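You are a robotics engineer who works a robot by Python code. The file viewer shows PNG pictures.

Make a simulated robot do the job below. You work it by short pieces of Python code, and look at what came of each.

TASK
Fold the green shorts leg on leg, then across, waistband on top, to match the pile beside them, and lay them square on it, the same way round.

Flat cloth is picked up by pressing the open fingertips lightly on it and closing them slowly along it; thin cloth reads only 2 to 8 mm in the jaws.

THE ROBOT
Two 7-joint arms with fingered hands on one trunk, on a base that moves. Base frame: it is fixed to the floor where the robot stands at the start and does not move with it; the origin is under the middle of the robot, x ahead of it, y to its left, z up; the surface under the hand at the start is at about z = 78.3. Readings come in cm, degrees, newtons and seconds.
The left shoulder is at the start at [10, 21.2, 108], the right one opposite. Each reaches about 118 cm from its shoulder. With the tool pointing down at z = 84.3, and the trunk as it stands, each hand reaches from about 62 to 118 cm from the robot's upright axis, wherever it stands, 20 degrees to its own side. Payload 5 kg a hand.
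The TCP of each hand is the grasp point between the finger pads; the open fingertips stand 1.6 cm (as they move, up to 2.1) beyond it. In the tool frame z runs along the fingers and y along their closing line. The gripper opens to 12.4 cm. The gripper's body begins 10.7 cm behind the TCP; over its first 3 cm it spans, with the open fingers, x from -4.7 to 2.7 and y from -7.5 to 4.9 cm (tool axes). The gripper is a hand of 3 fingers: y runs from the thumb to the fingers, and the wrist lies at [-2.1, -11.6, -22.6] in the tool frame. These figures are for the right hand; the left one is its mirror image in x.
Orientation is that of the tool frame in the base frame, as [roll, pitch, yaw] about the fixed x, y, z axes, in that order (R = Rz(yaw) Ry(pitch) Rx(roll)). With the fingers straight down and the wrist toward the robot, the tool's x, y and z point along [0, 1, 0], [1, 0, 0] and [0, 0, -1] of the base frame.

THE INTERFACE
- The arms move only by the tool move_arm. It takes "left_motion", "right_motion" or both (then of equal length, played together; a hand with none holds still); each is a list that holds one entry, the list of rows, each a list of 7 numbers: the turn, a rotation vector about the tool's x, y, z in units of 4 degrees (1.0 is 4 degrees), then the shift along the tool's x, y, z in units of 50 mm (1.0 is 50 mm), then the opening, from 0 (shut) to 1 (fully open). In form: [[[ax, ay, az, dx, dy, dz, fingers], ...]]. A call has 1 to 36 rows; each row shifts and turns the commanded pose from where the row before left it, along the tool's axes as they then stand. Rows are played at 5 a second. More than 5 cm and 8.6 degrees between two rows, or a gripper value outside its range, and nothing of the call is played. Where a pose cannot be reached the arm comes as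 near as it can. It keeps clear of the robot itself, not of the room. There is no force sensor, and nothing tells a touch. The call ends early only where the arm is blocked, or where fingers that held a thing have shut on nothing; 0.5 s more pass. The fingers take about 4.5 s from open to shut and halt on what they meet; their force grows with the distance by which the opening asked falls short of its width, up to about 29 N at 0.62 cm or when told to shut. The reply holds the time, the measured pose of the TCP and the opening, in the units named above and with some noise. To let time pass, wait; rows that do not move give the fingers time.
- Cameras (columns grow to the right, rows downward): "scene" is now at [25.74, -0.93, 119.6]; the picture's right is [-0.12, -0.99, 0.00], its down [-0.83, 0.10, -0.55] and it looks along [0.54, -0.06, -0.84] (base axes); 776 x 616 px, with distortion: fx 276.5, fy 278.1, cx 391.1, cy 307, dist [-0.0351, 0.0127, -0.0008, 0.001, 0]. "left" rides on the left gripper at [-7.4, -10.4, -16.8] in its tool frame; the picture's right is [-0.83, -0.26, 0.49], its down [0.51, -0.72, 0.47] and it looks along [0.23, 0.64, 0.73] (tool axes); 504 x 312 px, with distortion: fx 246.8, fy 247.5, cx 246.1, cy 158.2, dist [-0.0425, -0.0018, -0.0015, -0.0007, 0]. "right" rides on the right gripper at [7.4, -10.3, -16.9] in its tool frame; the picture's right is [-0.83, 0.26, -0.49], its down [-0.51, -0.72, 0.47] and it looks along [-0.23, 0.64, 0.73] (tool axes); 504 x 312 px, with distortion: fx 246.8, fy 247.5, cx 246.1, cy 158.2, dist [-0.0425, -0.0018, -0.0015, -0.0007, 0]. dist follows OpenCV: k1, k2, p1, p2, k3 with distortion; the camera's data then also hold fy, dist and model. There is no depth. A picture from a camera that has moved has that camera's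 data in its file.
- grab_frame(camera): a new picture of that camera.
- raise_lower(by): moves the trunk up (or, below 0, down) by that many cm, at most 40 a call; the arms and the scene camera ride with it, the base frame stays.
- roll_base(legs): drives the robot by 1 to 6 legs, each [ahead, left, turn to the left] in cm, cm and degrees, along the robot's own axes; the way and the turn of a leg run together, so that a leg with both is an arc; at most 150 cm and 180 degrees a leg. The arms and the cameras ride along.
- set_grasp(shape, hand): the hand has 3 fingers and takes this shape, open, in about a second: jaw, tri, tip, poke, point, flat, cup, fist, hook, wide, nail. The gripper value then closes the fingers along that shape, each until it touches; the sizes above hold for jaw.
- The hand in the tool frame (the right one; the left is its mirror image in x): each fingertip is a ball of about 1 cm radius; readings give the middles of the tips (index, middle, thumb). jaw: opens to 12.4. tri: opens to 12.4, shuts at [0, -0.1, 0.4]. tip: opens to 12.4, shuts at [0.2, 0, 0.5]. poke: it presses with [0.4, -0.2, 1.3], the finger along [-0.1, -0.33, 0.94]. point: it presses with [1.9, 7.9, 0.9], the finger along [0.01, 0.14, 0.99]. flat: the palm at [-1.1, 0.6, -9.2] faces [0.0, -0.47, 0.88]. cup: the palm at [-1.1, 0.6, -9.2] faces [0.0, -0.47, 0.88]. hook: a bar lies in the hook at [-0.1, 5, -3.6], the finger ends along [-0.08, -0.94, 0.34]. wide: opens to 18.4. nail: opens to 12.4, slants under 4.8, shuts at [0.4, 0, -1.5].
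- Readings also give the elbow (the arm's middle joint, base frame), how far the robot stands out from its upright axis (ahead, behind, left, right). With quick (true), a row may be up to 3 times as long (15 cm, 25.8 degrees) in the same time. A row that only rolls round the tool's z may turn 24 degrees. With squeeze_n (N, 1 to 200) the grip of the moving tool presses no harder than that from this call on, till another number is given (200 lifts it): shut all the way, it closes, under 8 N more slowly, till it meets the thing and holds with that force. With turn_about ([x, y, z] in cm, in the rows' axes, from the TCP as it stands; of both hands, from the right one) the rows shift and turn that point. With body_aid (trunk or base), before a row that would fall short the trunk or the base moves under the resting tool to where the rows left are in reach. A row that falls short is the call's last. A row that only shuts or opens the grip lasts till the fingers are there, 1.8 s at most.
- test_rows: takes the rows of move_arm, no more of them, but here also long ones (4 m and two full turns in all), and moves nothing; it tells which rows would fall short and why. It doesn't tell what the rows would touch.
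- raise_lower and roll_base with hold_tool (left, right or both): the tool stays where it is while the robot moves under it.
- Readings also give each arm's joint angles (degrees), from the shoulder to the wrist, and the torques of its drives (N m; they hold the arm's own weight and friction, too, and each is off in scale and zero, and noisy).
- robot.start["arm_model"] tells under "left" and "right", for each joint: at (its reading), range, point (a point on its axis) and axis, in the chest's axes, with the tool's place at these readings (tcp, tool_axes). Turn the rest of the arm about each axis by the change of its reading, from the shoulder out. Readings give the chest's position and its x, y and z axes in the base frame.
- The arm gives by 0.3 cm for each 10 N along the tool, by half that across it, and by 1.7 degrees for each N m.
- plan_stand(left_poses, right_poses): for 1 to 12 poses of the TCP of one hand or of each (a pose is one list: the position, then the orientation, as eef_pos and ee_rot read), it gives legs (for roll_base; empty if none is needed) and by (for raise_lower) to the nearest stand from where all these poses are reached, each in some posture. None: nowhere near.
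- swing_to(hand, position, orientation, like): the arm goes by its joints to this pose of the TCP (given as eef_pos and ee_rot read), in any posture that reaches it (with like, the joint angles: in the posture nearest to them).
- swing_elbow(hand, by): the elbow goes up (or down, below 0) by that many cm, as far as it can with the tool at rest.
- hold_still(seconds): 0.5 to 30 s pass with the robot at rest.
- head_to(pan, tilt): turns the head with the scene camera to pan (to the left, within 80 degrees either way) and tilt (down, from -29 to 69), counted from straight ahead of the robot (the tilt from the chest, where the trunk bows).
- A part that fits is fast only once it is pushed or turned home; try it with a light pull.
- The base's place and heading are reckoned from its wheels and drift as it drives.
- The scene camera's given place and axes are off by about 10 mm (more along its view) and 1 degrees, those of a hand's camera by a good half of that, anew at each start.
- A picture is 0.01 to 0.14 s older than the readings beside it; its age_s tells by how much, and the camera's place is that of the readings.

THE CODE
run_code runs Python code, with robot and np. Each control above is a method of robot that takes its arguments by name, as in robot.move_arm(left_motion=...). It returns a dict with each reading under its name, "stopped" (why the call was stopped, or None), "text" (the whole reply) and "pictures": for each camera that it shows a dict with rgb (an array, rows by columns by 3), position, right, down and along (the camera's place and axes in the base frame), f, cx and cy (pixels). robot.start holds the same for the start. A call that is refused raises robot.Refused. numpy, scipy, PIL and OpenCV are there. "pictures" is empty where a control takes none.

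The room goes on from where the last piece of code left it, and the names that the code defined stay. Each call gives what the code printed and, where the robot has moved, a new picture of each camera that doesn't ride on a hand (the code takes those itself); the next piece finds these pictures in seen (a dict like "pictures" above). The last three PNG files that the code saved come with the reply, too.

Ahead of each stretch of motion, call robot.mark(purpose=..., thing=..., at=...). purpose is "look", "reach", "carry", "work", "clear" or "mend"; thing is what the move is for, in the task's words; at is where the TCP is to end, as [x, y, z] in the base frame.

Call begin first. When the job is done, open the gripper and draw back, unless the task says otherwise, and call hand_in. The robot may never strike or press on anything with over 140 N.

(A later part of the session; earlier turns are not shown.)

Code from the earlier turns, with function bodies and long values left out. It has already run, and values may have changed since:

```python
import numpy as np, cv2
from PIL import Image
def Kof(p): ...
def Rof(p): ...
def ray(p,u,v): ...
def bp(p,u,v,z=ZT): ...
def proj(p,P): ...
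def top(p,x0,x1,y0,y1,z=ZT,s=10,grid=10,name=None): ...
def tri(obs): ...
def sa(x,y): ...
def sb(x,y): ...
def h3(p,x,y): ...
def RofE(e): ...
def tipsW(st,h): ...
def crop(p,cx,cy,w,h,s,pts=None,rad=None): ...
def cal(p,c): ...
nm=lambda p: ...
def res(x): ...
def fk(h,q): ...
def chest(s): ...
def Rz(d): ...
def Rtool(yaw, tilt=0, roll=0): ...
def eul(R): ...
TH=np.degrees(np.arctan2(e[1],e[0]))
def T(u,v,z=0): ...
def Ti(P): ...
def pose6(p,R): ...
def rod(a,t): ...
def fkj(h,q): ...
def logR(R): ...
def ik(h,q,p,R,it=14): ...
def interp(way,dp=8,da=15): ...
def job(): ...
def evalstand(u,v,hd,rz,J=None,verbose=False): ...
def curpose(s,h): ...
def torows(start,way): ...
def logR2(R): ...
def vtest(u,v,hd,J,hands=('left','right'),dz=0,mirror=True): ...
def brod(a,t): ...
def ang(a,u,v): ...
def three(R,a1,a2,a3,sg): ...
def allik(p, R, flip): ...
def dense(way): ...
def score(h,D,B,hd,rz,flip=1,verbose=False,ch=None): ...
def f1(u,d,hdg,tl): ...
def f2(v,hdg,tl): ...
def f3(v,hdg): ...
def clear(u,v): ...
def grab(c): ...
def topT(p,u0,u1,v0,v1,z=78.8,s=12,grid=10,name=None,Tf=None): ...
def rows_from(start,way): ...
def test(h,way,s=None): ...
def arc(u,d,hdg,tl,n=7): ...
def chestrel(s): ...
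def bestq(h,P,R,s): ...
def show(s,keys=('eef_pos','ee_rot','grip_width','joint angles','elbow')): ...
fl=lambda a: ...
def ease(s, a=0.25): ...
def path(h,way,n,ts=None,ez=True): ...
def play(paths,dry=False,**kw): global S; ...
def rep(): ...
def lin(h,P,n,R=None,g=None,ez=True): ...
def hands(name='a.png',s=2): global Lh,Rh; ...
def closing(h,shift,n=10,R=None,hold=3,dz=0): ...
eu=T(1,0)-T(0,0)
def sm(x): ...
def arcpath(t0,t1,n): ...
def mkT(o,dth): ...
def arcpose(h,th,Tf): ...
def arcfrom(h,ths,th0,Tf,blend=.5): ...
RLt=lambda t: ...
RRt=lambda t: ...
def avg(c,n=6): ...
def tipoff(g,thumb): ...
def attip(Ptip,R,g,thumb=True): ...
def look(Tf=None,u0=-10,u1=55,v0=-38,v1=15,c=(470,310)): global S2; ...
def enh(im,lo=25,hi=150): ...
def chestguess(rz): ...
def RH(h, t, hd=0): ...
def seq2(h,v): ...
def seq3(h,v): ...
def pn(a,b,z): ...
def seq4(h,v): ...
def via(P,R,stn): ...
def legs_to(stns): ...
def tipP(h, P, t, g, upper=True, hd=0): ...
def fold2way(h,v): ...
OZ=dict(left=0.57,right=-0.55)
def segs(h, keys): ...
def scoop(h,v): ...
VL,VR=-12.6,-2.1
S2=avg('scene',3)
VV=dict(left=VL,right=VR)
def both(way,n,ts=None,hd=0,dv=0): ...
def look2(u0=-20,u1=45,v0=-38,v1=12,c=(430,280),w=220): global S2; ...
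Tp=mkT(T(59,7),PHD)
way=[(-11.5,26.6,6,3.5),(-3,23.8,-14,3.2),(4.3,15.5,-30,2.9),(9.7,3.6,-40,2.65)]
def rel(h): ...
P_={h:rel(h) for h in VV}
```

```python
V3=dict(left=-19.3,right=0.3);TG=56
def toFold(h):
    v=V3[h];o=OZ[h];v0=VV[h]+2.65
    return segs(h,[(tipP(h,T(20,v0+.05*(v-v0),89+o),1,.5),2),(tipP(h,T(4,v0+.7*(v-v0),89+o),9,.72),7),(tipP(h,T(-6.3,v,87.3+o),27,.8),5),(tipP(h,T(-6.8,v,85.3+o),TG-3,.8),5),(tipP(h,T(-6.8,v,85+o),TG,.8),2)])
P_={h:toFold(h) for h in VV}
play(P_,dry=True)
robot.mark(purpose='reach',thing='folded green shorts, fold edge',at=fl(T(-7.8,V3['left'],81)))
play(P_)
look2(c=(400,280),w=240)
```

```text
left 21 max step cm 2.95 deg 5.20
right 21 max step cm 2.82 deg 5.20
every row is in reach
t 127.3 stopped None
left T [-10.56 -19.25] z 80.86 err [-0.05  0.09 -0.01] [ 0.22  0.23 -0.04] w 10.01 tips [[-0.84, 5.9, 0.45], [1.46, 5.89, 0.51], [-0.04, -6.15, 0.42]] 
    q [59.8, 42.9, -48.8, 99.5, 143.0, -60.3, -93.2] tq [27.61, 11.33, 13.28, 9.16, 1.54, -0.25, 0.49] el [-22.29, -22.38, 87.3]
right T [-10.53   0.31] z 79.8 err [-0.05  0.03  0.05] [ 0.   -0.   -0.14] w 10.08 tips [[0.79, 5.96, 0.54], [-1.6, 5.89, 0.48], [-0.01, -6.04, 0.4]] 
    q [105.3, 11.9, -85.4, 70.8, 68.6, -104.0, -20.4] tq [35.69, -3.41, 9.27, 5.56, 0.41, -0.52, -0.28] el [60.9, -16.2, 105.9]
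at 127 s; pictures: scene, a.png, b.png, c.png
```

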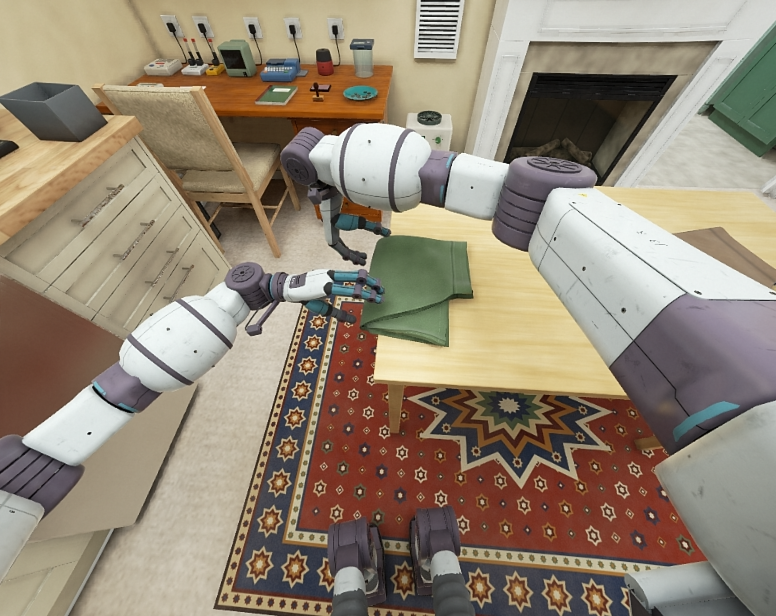

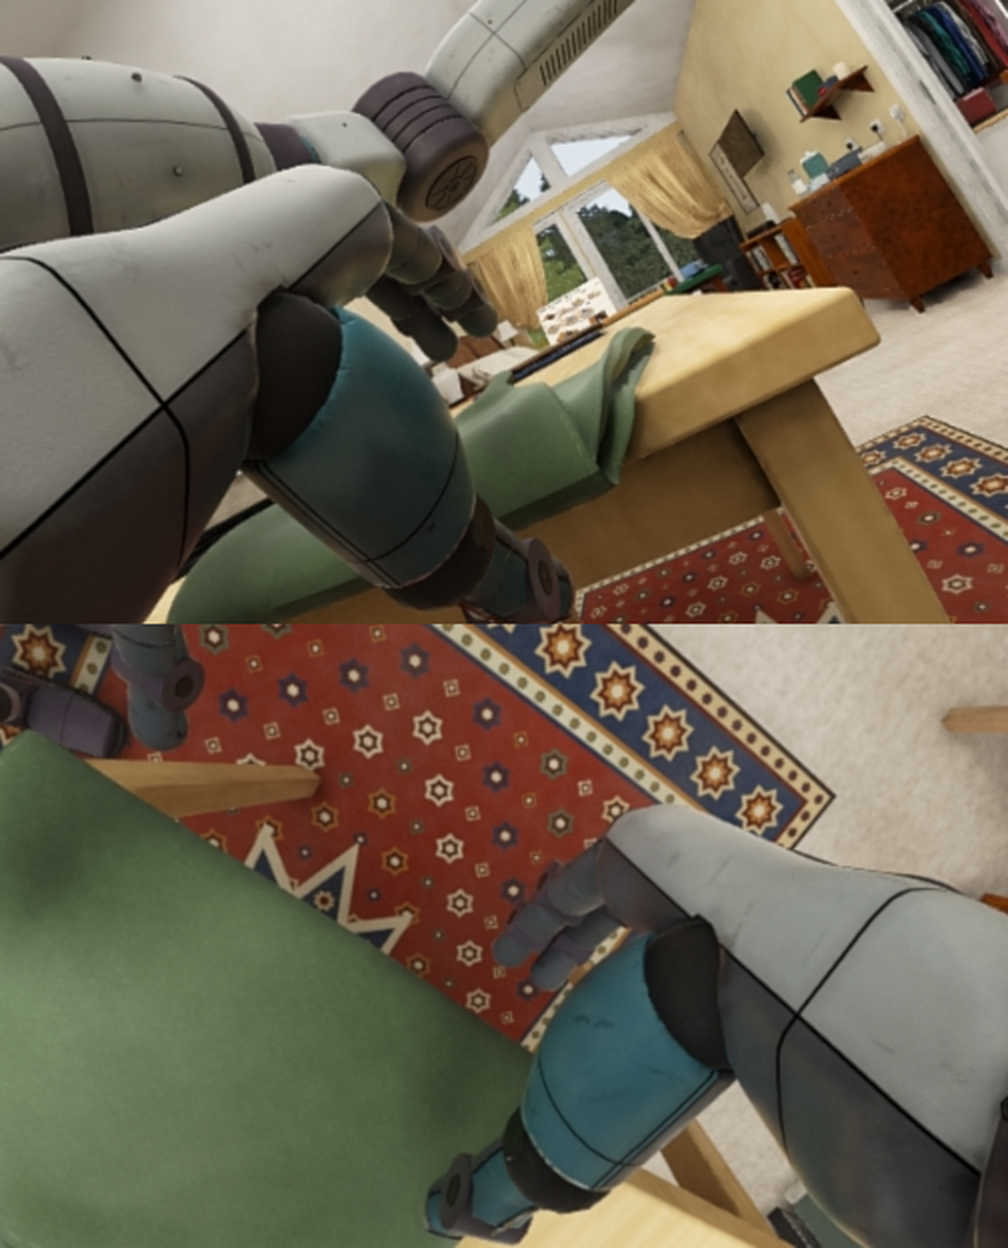

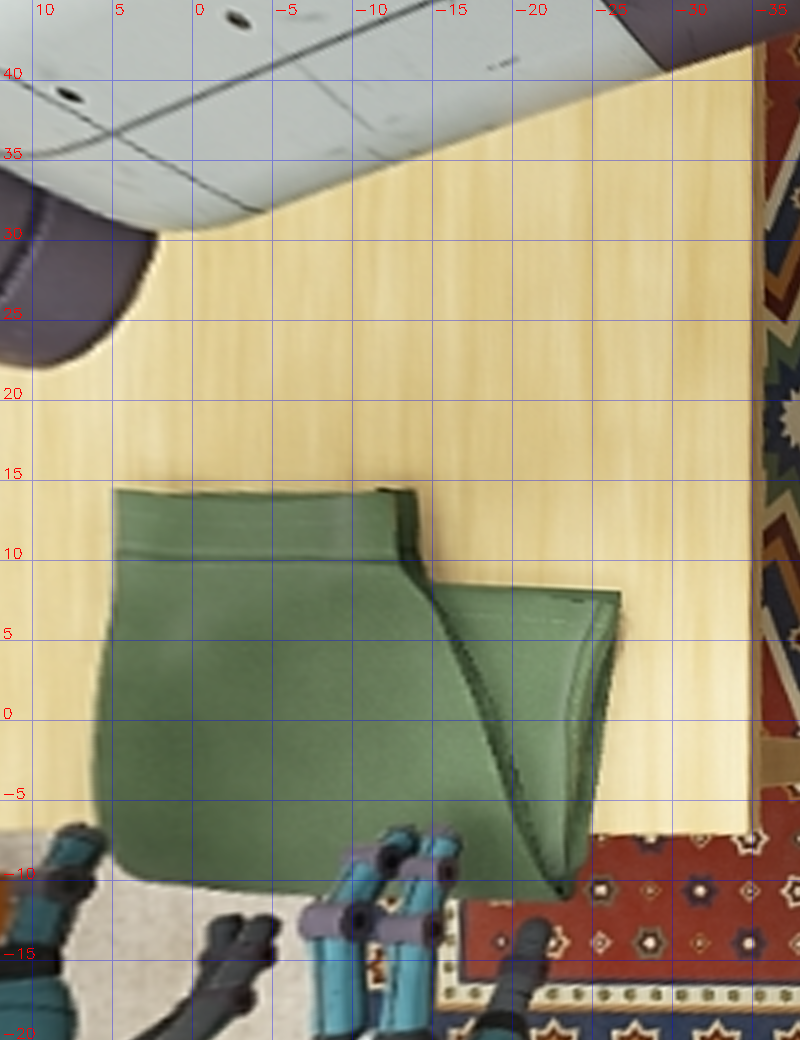

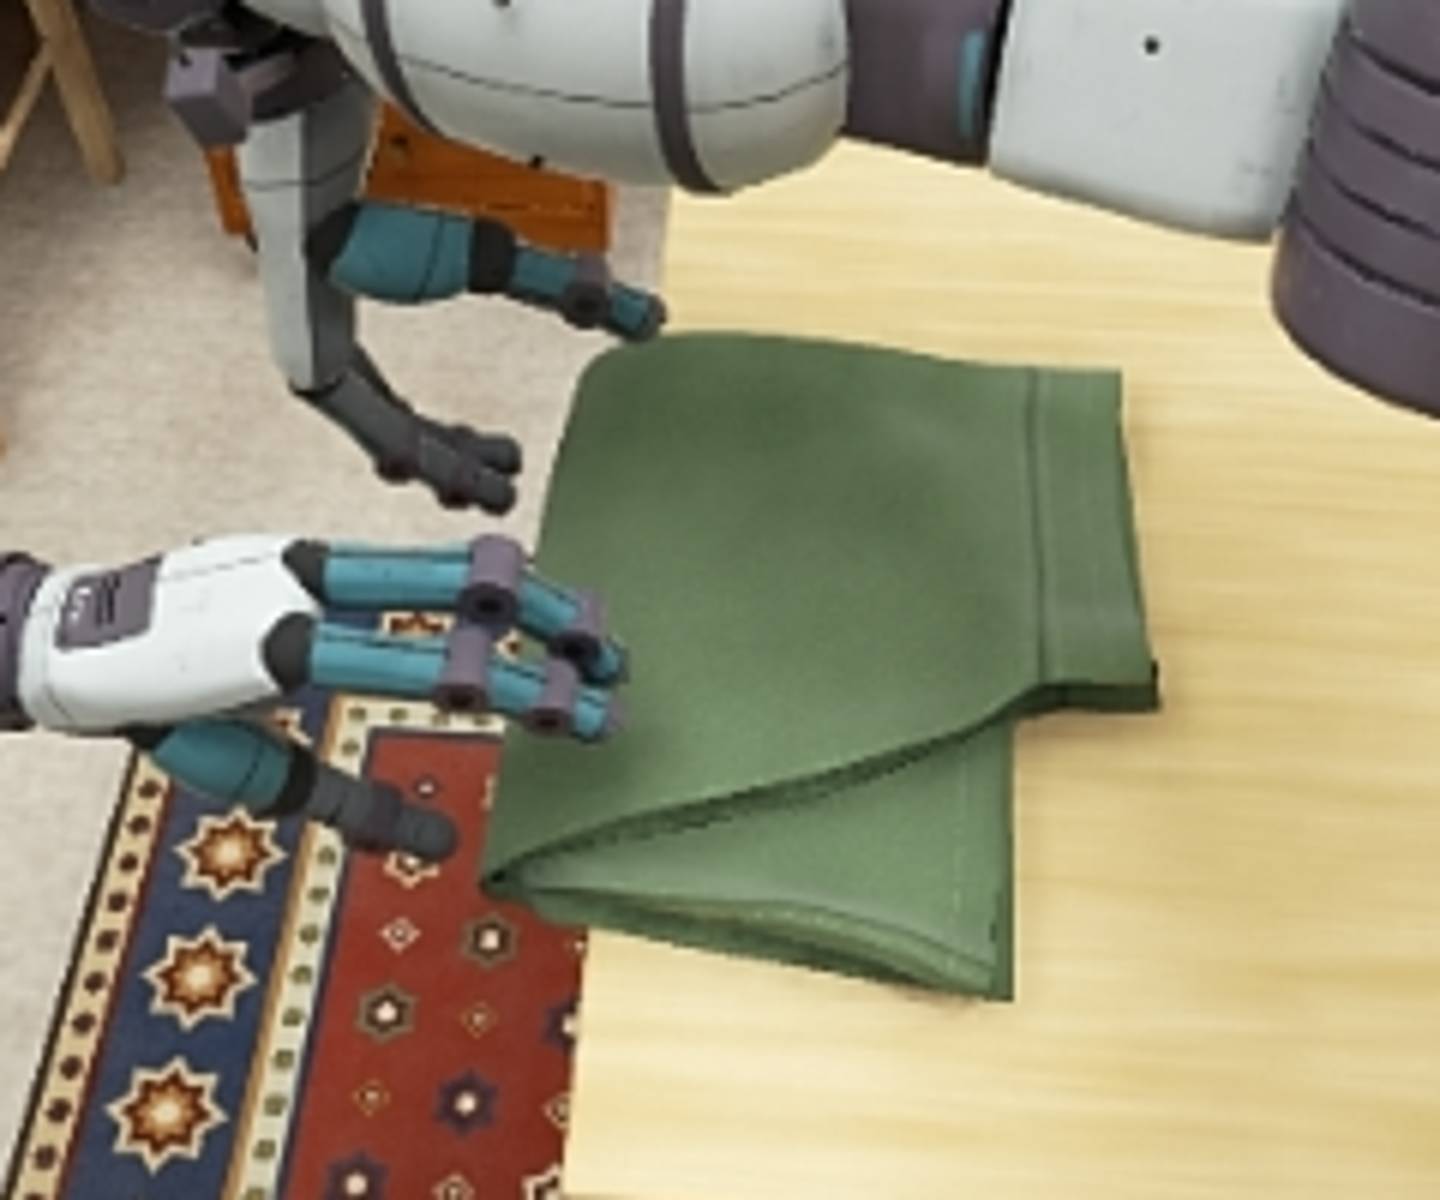

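```python
X,e=tri([(Lh,307,243.5),(S2,360.3,327)]);print(Ti(X),X[2],e)
def onu(p,x,y,u):
    d=ray(p,x,y);o=p['position'];t=(u-Ti(o)[0])/(d@eu);X=o+d*t;return Ti(X)[1].round(1),X[2].round(1)
print('table edge top/bottom',onu(Lh,425,145,-7.2),onu(Lh,439,171,-7.2))
for xy in ((300,248),(258,264),(170,297),(130,311)): print(xy,[onu(Lh,*xy,u) for u in (-9.5,-10.5,-11.3)])
a,_,_=crop(Lh,280,225,160,140,7);Image.fromarray(a).save('a.png')
```

```text
[-11.37 -22.6    0.  ] 76.79 [[-4.6, -0.2], [-0.0, 1.5]]
table edge top/bottom (np.float64(-34.6), np.float64(78.1)) (np.float64(-34.4), np.float64(75.8))
(300, 248) [(np.float64(-21.8), np.float64(76.0)), (np.float64(-22.0), np.float64(76.3)), (np.float64(-22.2), np.float64(76.5))]
(258, 264) [(np.float64(-17.9), np.float64(76.3)), (np.float64(-18.3), np.float64(76.6)), (np.float64(-18.6), np.float64(76.8))]
(170, 297) [(np.float64(-8.1), np.float64(77.0)), (np.float64(-9.0), np.float64(77.3)), (np.float64(-9.7), np.float64(77.5))]
(130, 311) [(np.float64(-2.7), np.float64(77.5)), (np.float64(-3.9), np.float64(77.7)), (np.float64(-4.9), np.float64(77.9))]
at 127 s; pictures: a.png
```

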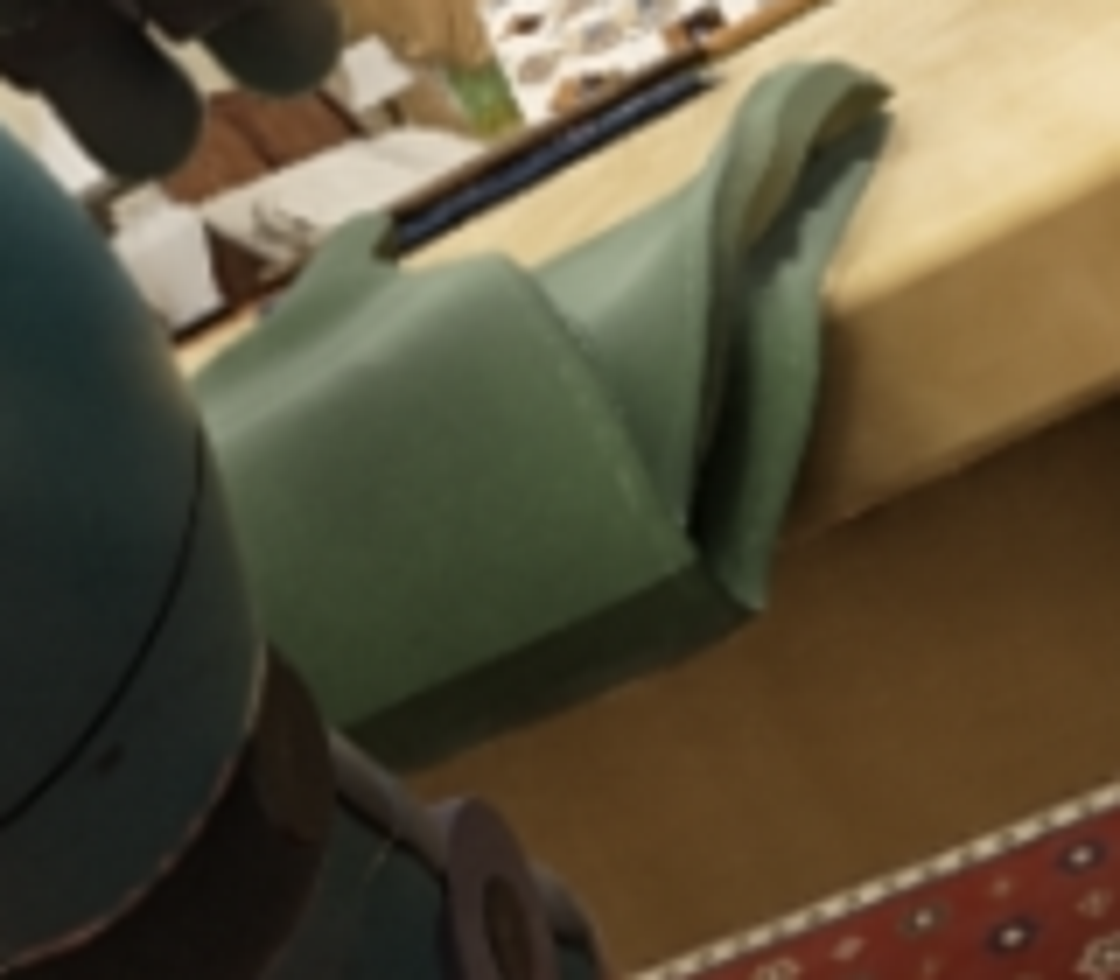

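```python
TG=62
def gsep(sep): return float(np.interp(sep/2,[1.0,3.1,4.15,7.15],[0,4.15,6.2,12.4])/12.4)
def scoop2(h):
    v=V3[h];o=OZ[h];k=0 if h=='left' else 1
    return segs(h,[(tipP(h,T(-11.0-.4*k,v,74.8+.3*k+o),TG,gsep(10.4),False),4),(tipP(h,T(-9.1-.6*k,v,75.1+.7*k+o),TG,gsep(8.8),False),4),(tipP(h,T(-8.75,v,77+.3*k+o),TG,gsep(6.3),False),5),
       (tipP(h,T(-8.55,v,78.6+o),TG,gsep(4),False),5),(tipP(h,T(-8.2,v,79.8+o),TG,0,False),4),(tipP(h,T(-8.2,v,79.8+o),TG,0,False),3)])
P_={h:scoop2(h) for h in VV}
play(P_,dry=True)
play(P_)
look2(c=(400,280),w=240)
```

```text
left 25 max step cm 0.52 deg 1.50
right 25 max step cm 0.40 deg 1.50
every row is in reach
t 132.7 stopped None
left T [ -8.1  -19.34] z 81.37 err [-0.01 -0.04 -0.08] [ 0.18 -0.08  0.06] w 1.08 tips [[-0.82, 1.34, 0.45], [1.61, 1.45, 0.37], [0.01, -1.13, 0.16]] 
    q [55.3, 37.9, -43.8, 98.2, 143.2, -62.6, -94.0] tq [26.79, 10.05, 12.67, 10.4, 1.74, -0.31, 0.45] el [-19.59, -24.39, 83.68]
right T [-8.06  0.29] z 80.35 err [ 0.04 -0.03  0.02] [-0.09  0.04 -0.04] w 0.96 tips [[0.72, 1.37, 0.43], [-1.6, 1.23, 0.46], [0.2, -1.11, 0.18]] 
    q [108.1, 12.1, -91.2, 70.6, 71.1, -105.8, -20.0] tq [36.39, -3.05, 8.5, 3.22, -0.09, -1.02, -0.25] el [61.12, -15.78, 107.81]
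at 133 s; pictures: scene, a.png, b.png, c.png
```

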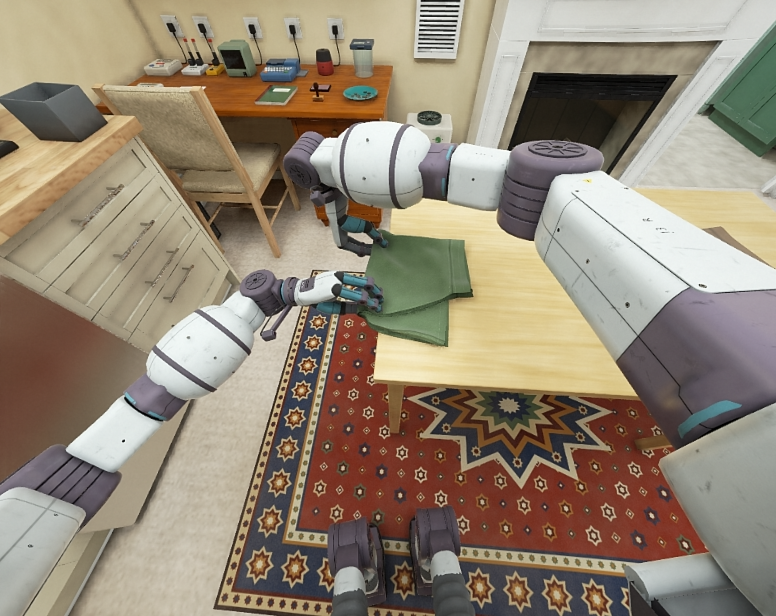

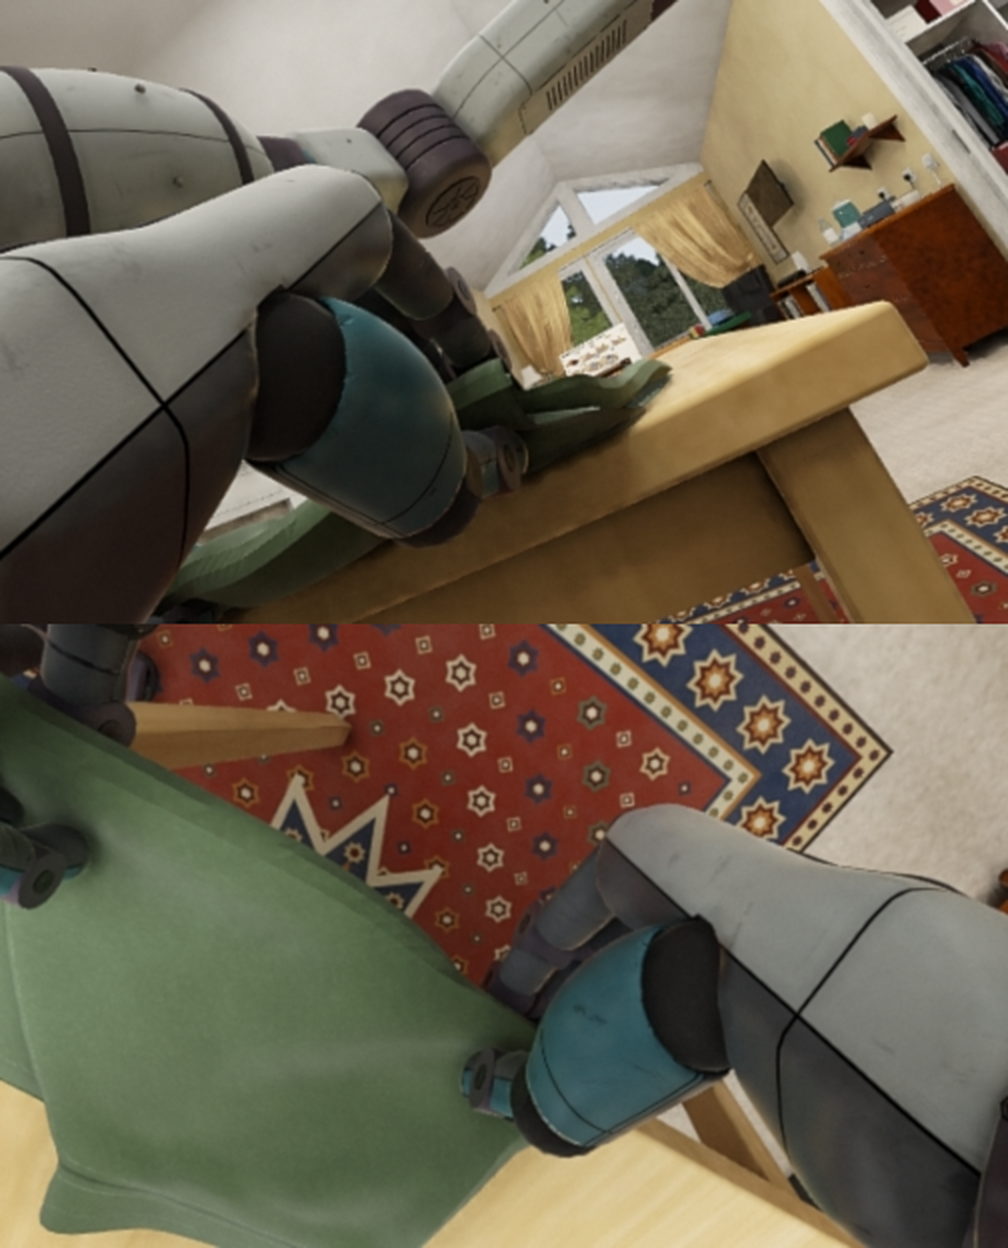

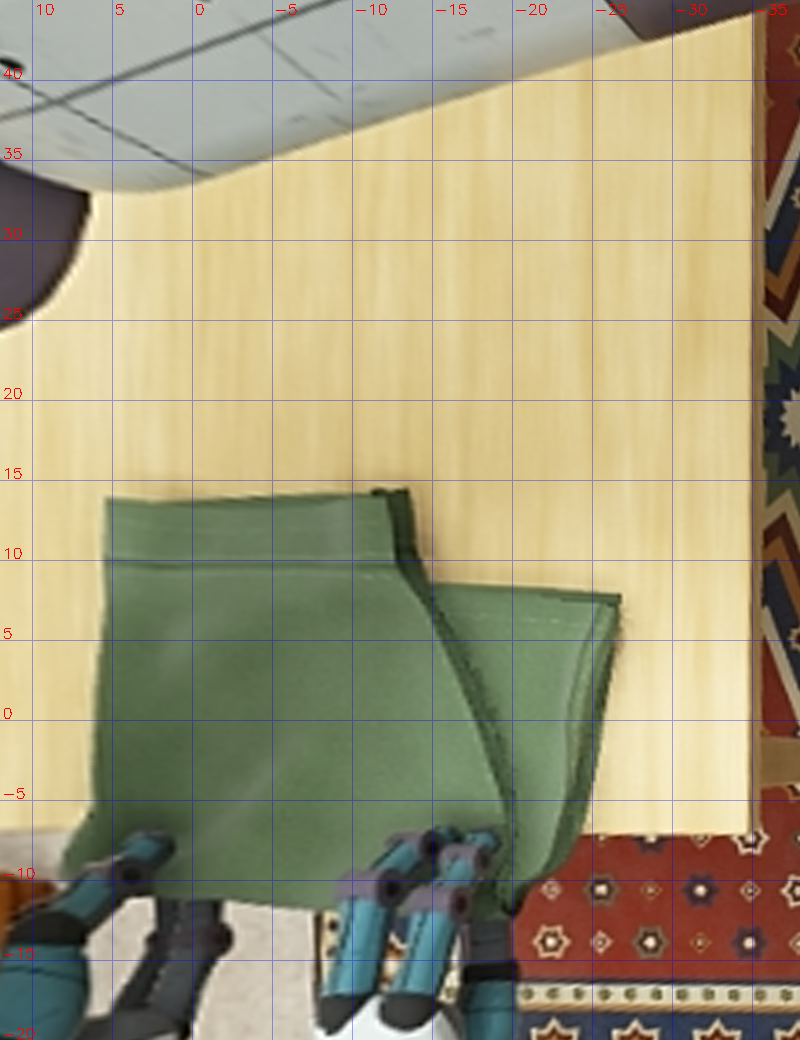

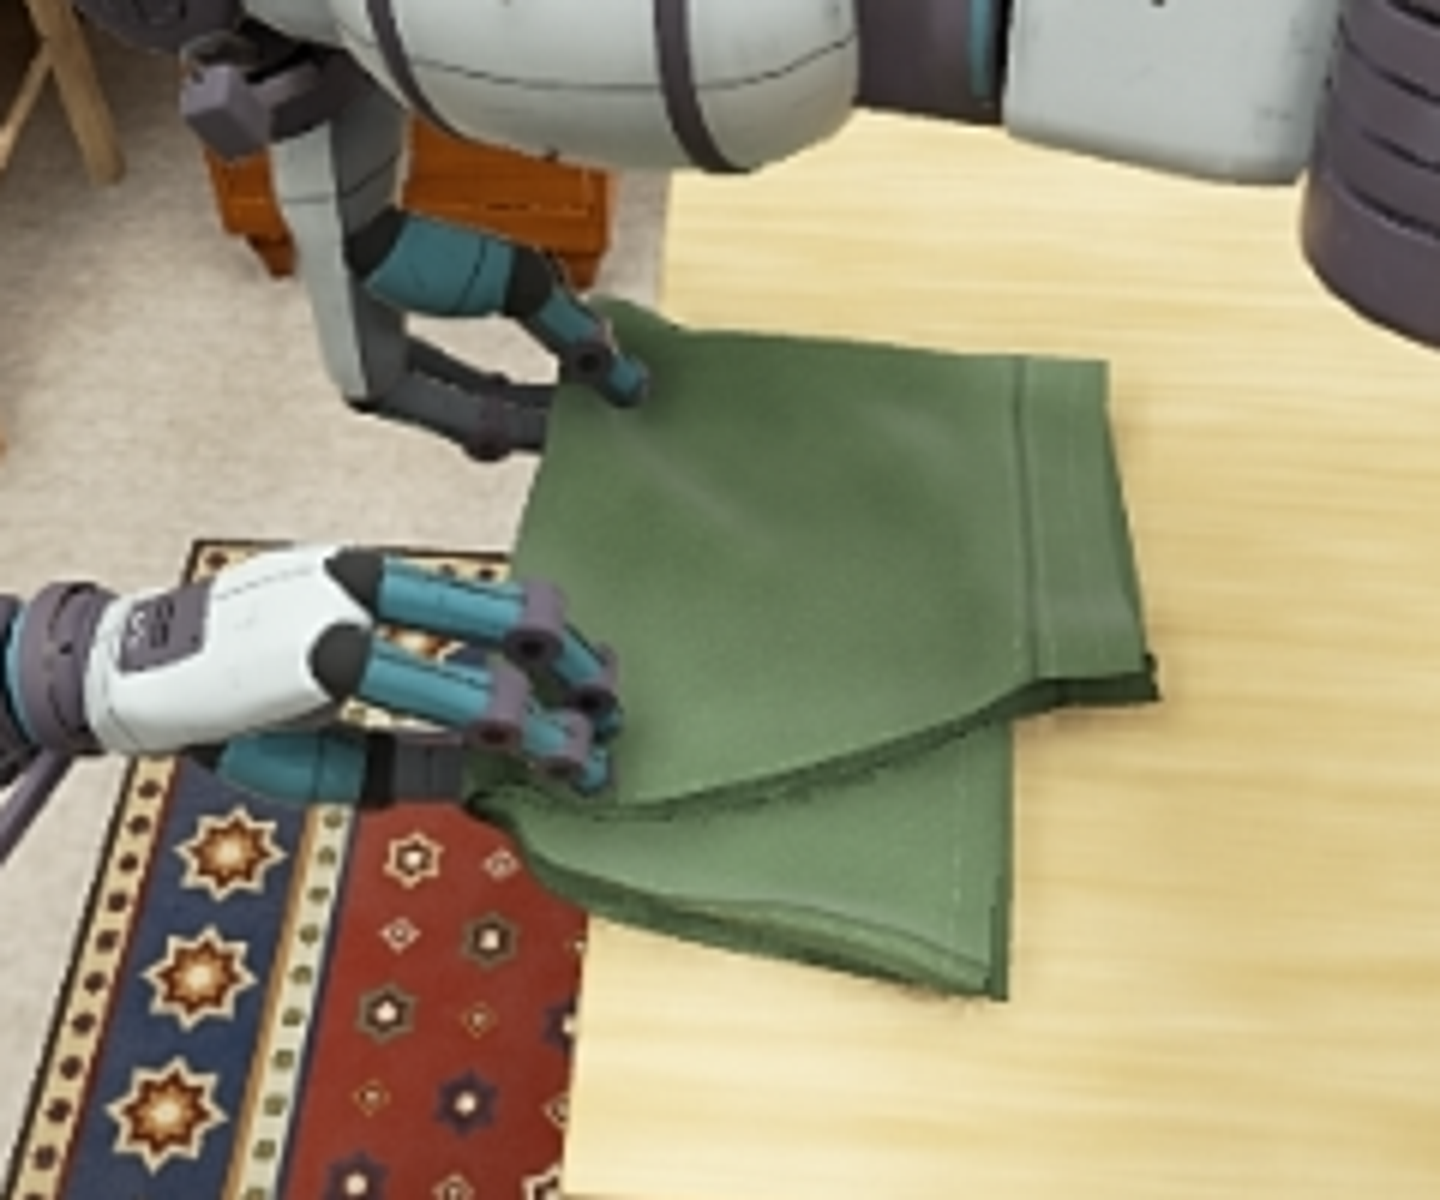

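```python
VV=dict(V3)
def laypath(h,Tp,b,keys): return [(Tp(a,b,81.1+z+OZ[h]),RH(h,t,Tp.th-TH),0) for a,z,t in keys]
KEY=[(31,24.5,0),(28.5,22,0),(25.5,20.3,3),(23,17.3,8),(19,15.3,14),(12,10.5,28),(3,3.0,43),(-3,3.5,43)]
D=[(h,dense([(T(50,VV[h],105),RH(h,10))]+[(p,R) for p,R,g in laypath(h,Tp,VV[h]-5.3,KEY)])) for h in VV];out=[]
for u in (45,52,60,68):
  for v in (-62,-67,-72):
    for hd_ in (80,88,96,104):
        out.append(((u,v,hd_),[int(score(h,d,T(u,v),TH+hd_,11,1)) for h,d in D]))
for o in sorted(out,key=lambda o:-min(o[1]))[:8]: print(o)
P_=both([(-5.5,11,48,0),(-0.5,19.5,29,0),(5,27.5,8,0)],20)
play(P_,dry=True)
robot.mark(purpose='carry',thing='folded green shorts, onto the pile',at=fl(Tp(3,-24.6,84.5)))
play(P_)
look2(c=(430,250),w=240)
```

```text
((68, -72, 88), [25, 26])
((60, -72, 88), [23, 24])
((60, -67, 96), [19, 28])
((68, -67, 104), [19, 31])
((52, -72, 88), [18, 20])
((60, -72, 96), [18, 25])
((68, -72, 104), [18, 28])
((52, -72, 80), [17, 17])
left 20 max step cm 2.03 deg 4.20
right 20 max step cm 2.03 deg 4.20
every row is in reach
t 137.8 stopped None
left T [  5.07 -19.32] z 106.3 err [ 0.06 -0.05 -0.07] [0.04 0.09 0.16] w 0.55 tips [[-0.98, 1.12, 0.36], [1.5, 1.19, 0.49], [-0.11, -1.2, 0.31]] 
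    q [114.2, 28.8, -71.2, 115.9, 103.0, -63.0, -16.0] tq [38.01, -0.63, 19.47, -0.23, 0.58, 1.53, 0.37] el [-6.49, -2.1, 114.38]
right T [5.09 0.29] z 105.24 err [ 0.08 -0.05 -0.01] [-0.13 -0.05  0.06] w 0.43 tips [[0.87, 1.3, 0.67], [-1.6, 1.04, 0.49], [0.29, -1.06, 0.24]] 
    q [107.8, 47.6, -58.2, 98.3, 98.6, -87.9, -29.0] tq [31.56, 3.44, 11.17, 3.23, 1.2, 1.35, -0.18] el [84.2, -34.1, 112.42]
at 141 s; pictures: scene, a.png, b.png, c.png
```

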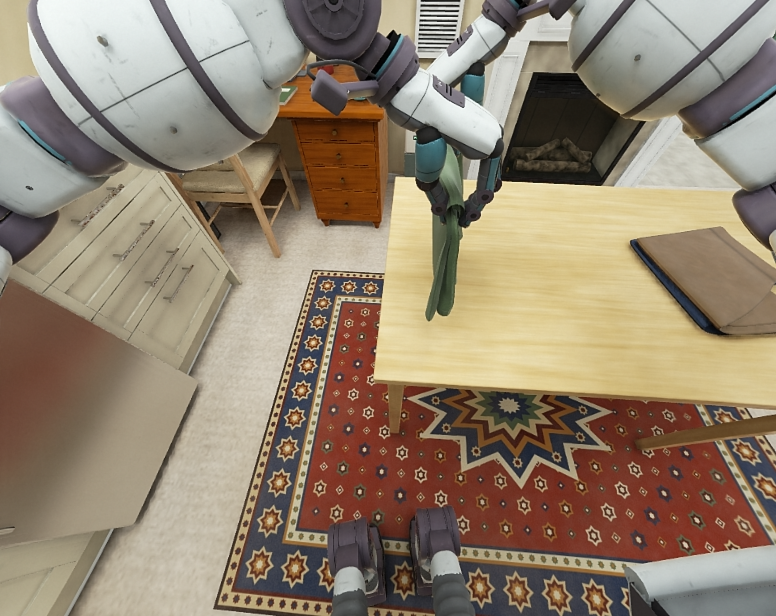

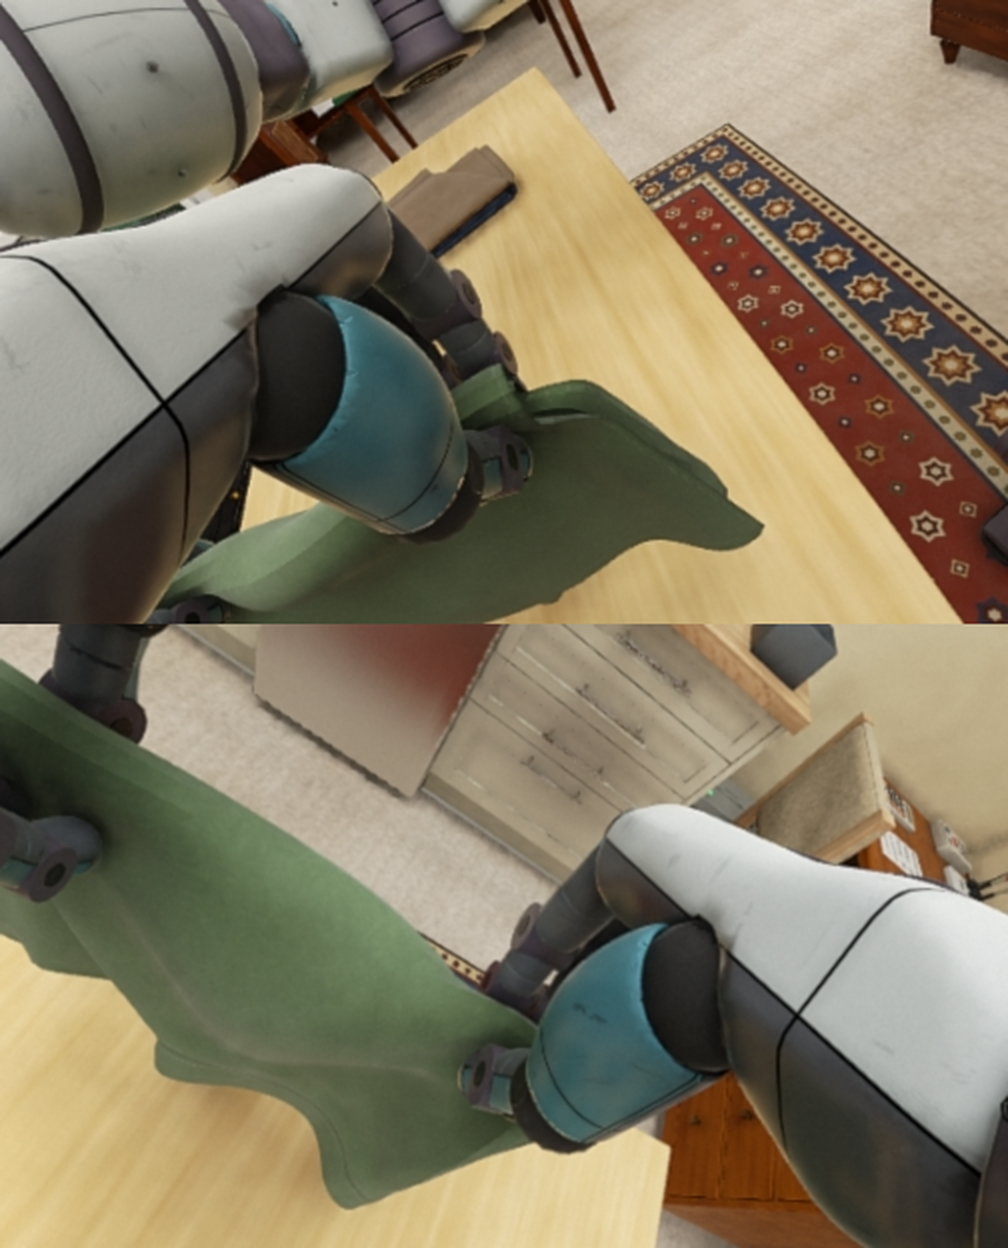

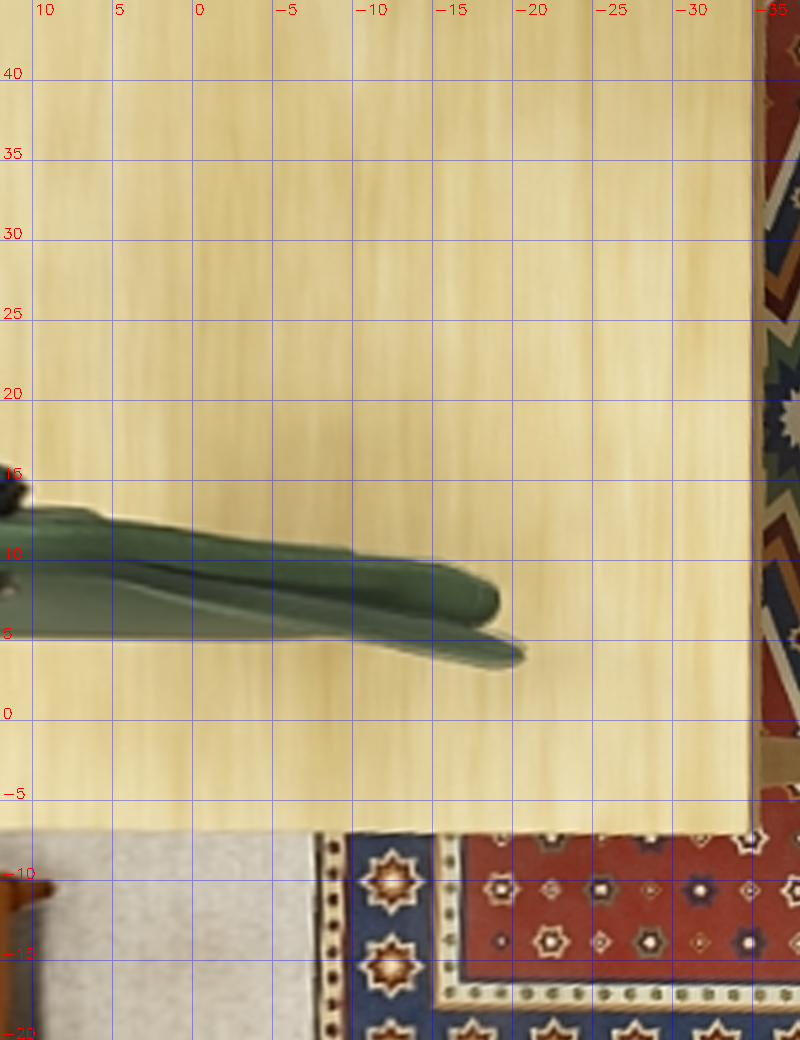

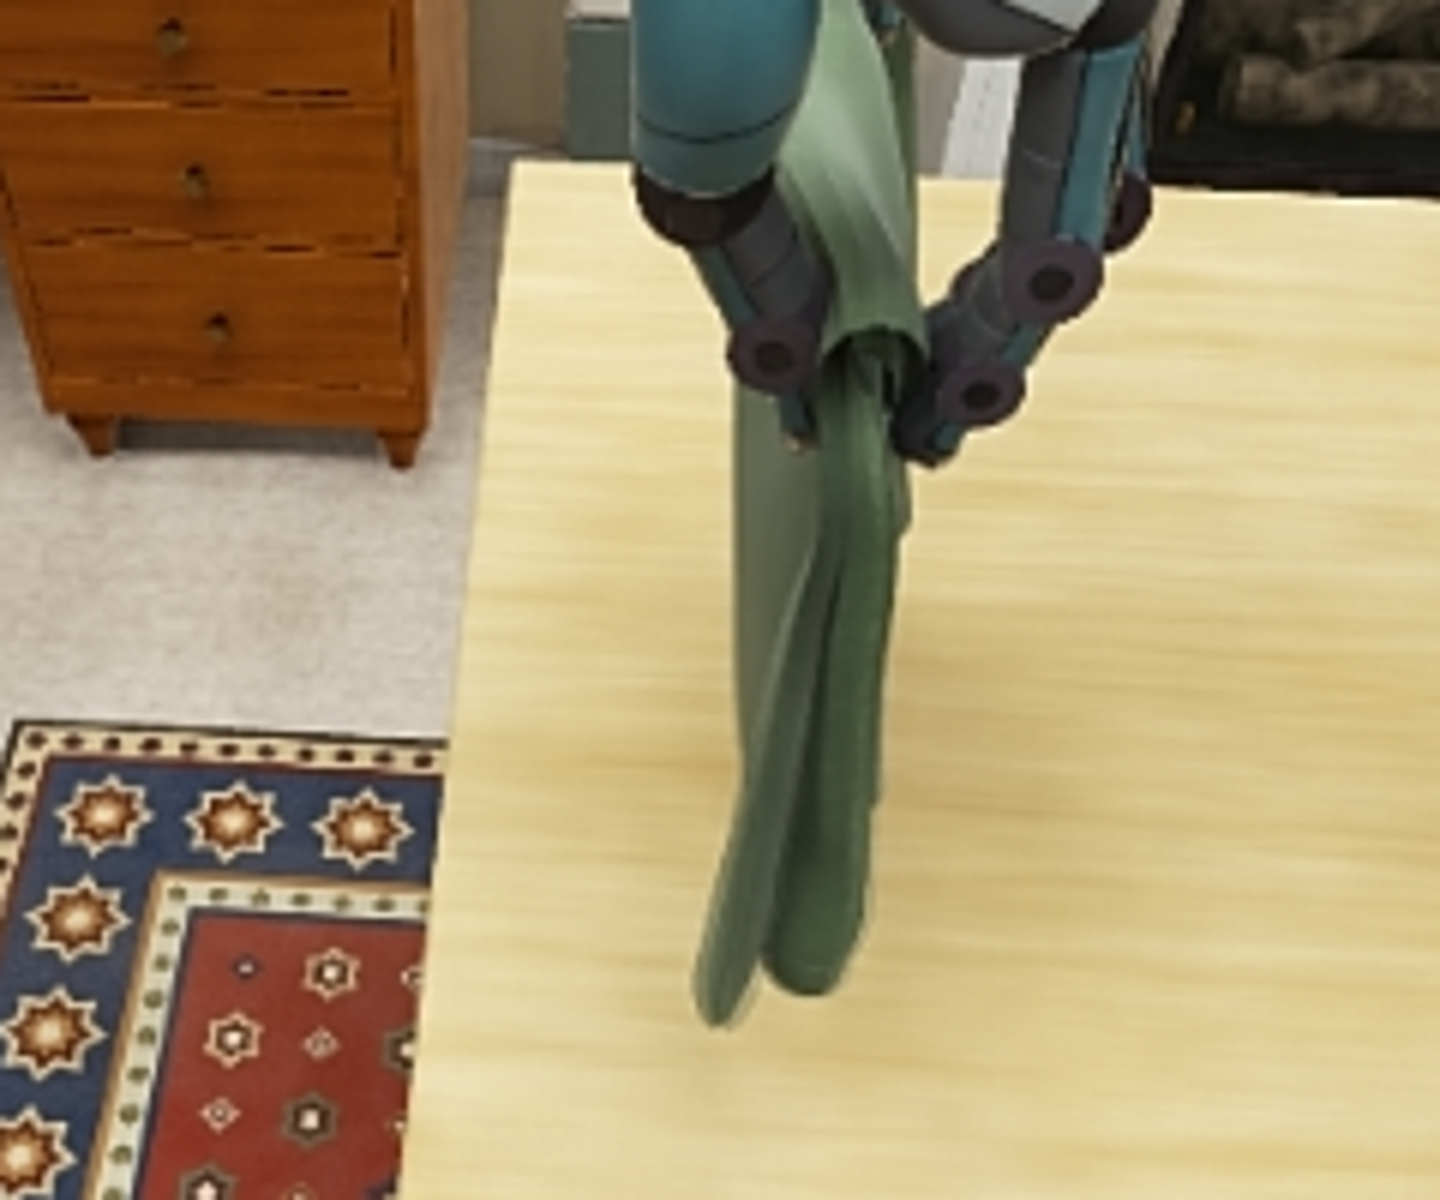

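```python
hands();S2=avg('scene',3)
Image.fromarray(S2['rgb']).resize((776*2,616*2),Image.LANCZOS).save('b.png')
Tp=mkT(T(59,7),15.4)
topT(S2,-6,32,-36,6,z=81,s=20,grid=5,name='c.png',Tf=Tp)
print(Ti(np.array([21.23,-62.03,0])), 76-TH)
```

```text
[  1.11 -74.14   0.  ] 101.16011472588694
at 141 s; pictures: a.png, b.png, c.png
```

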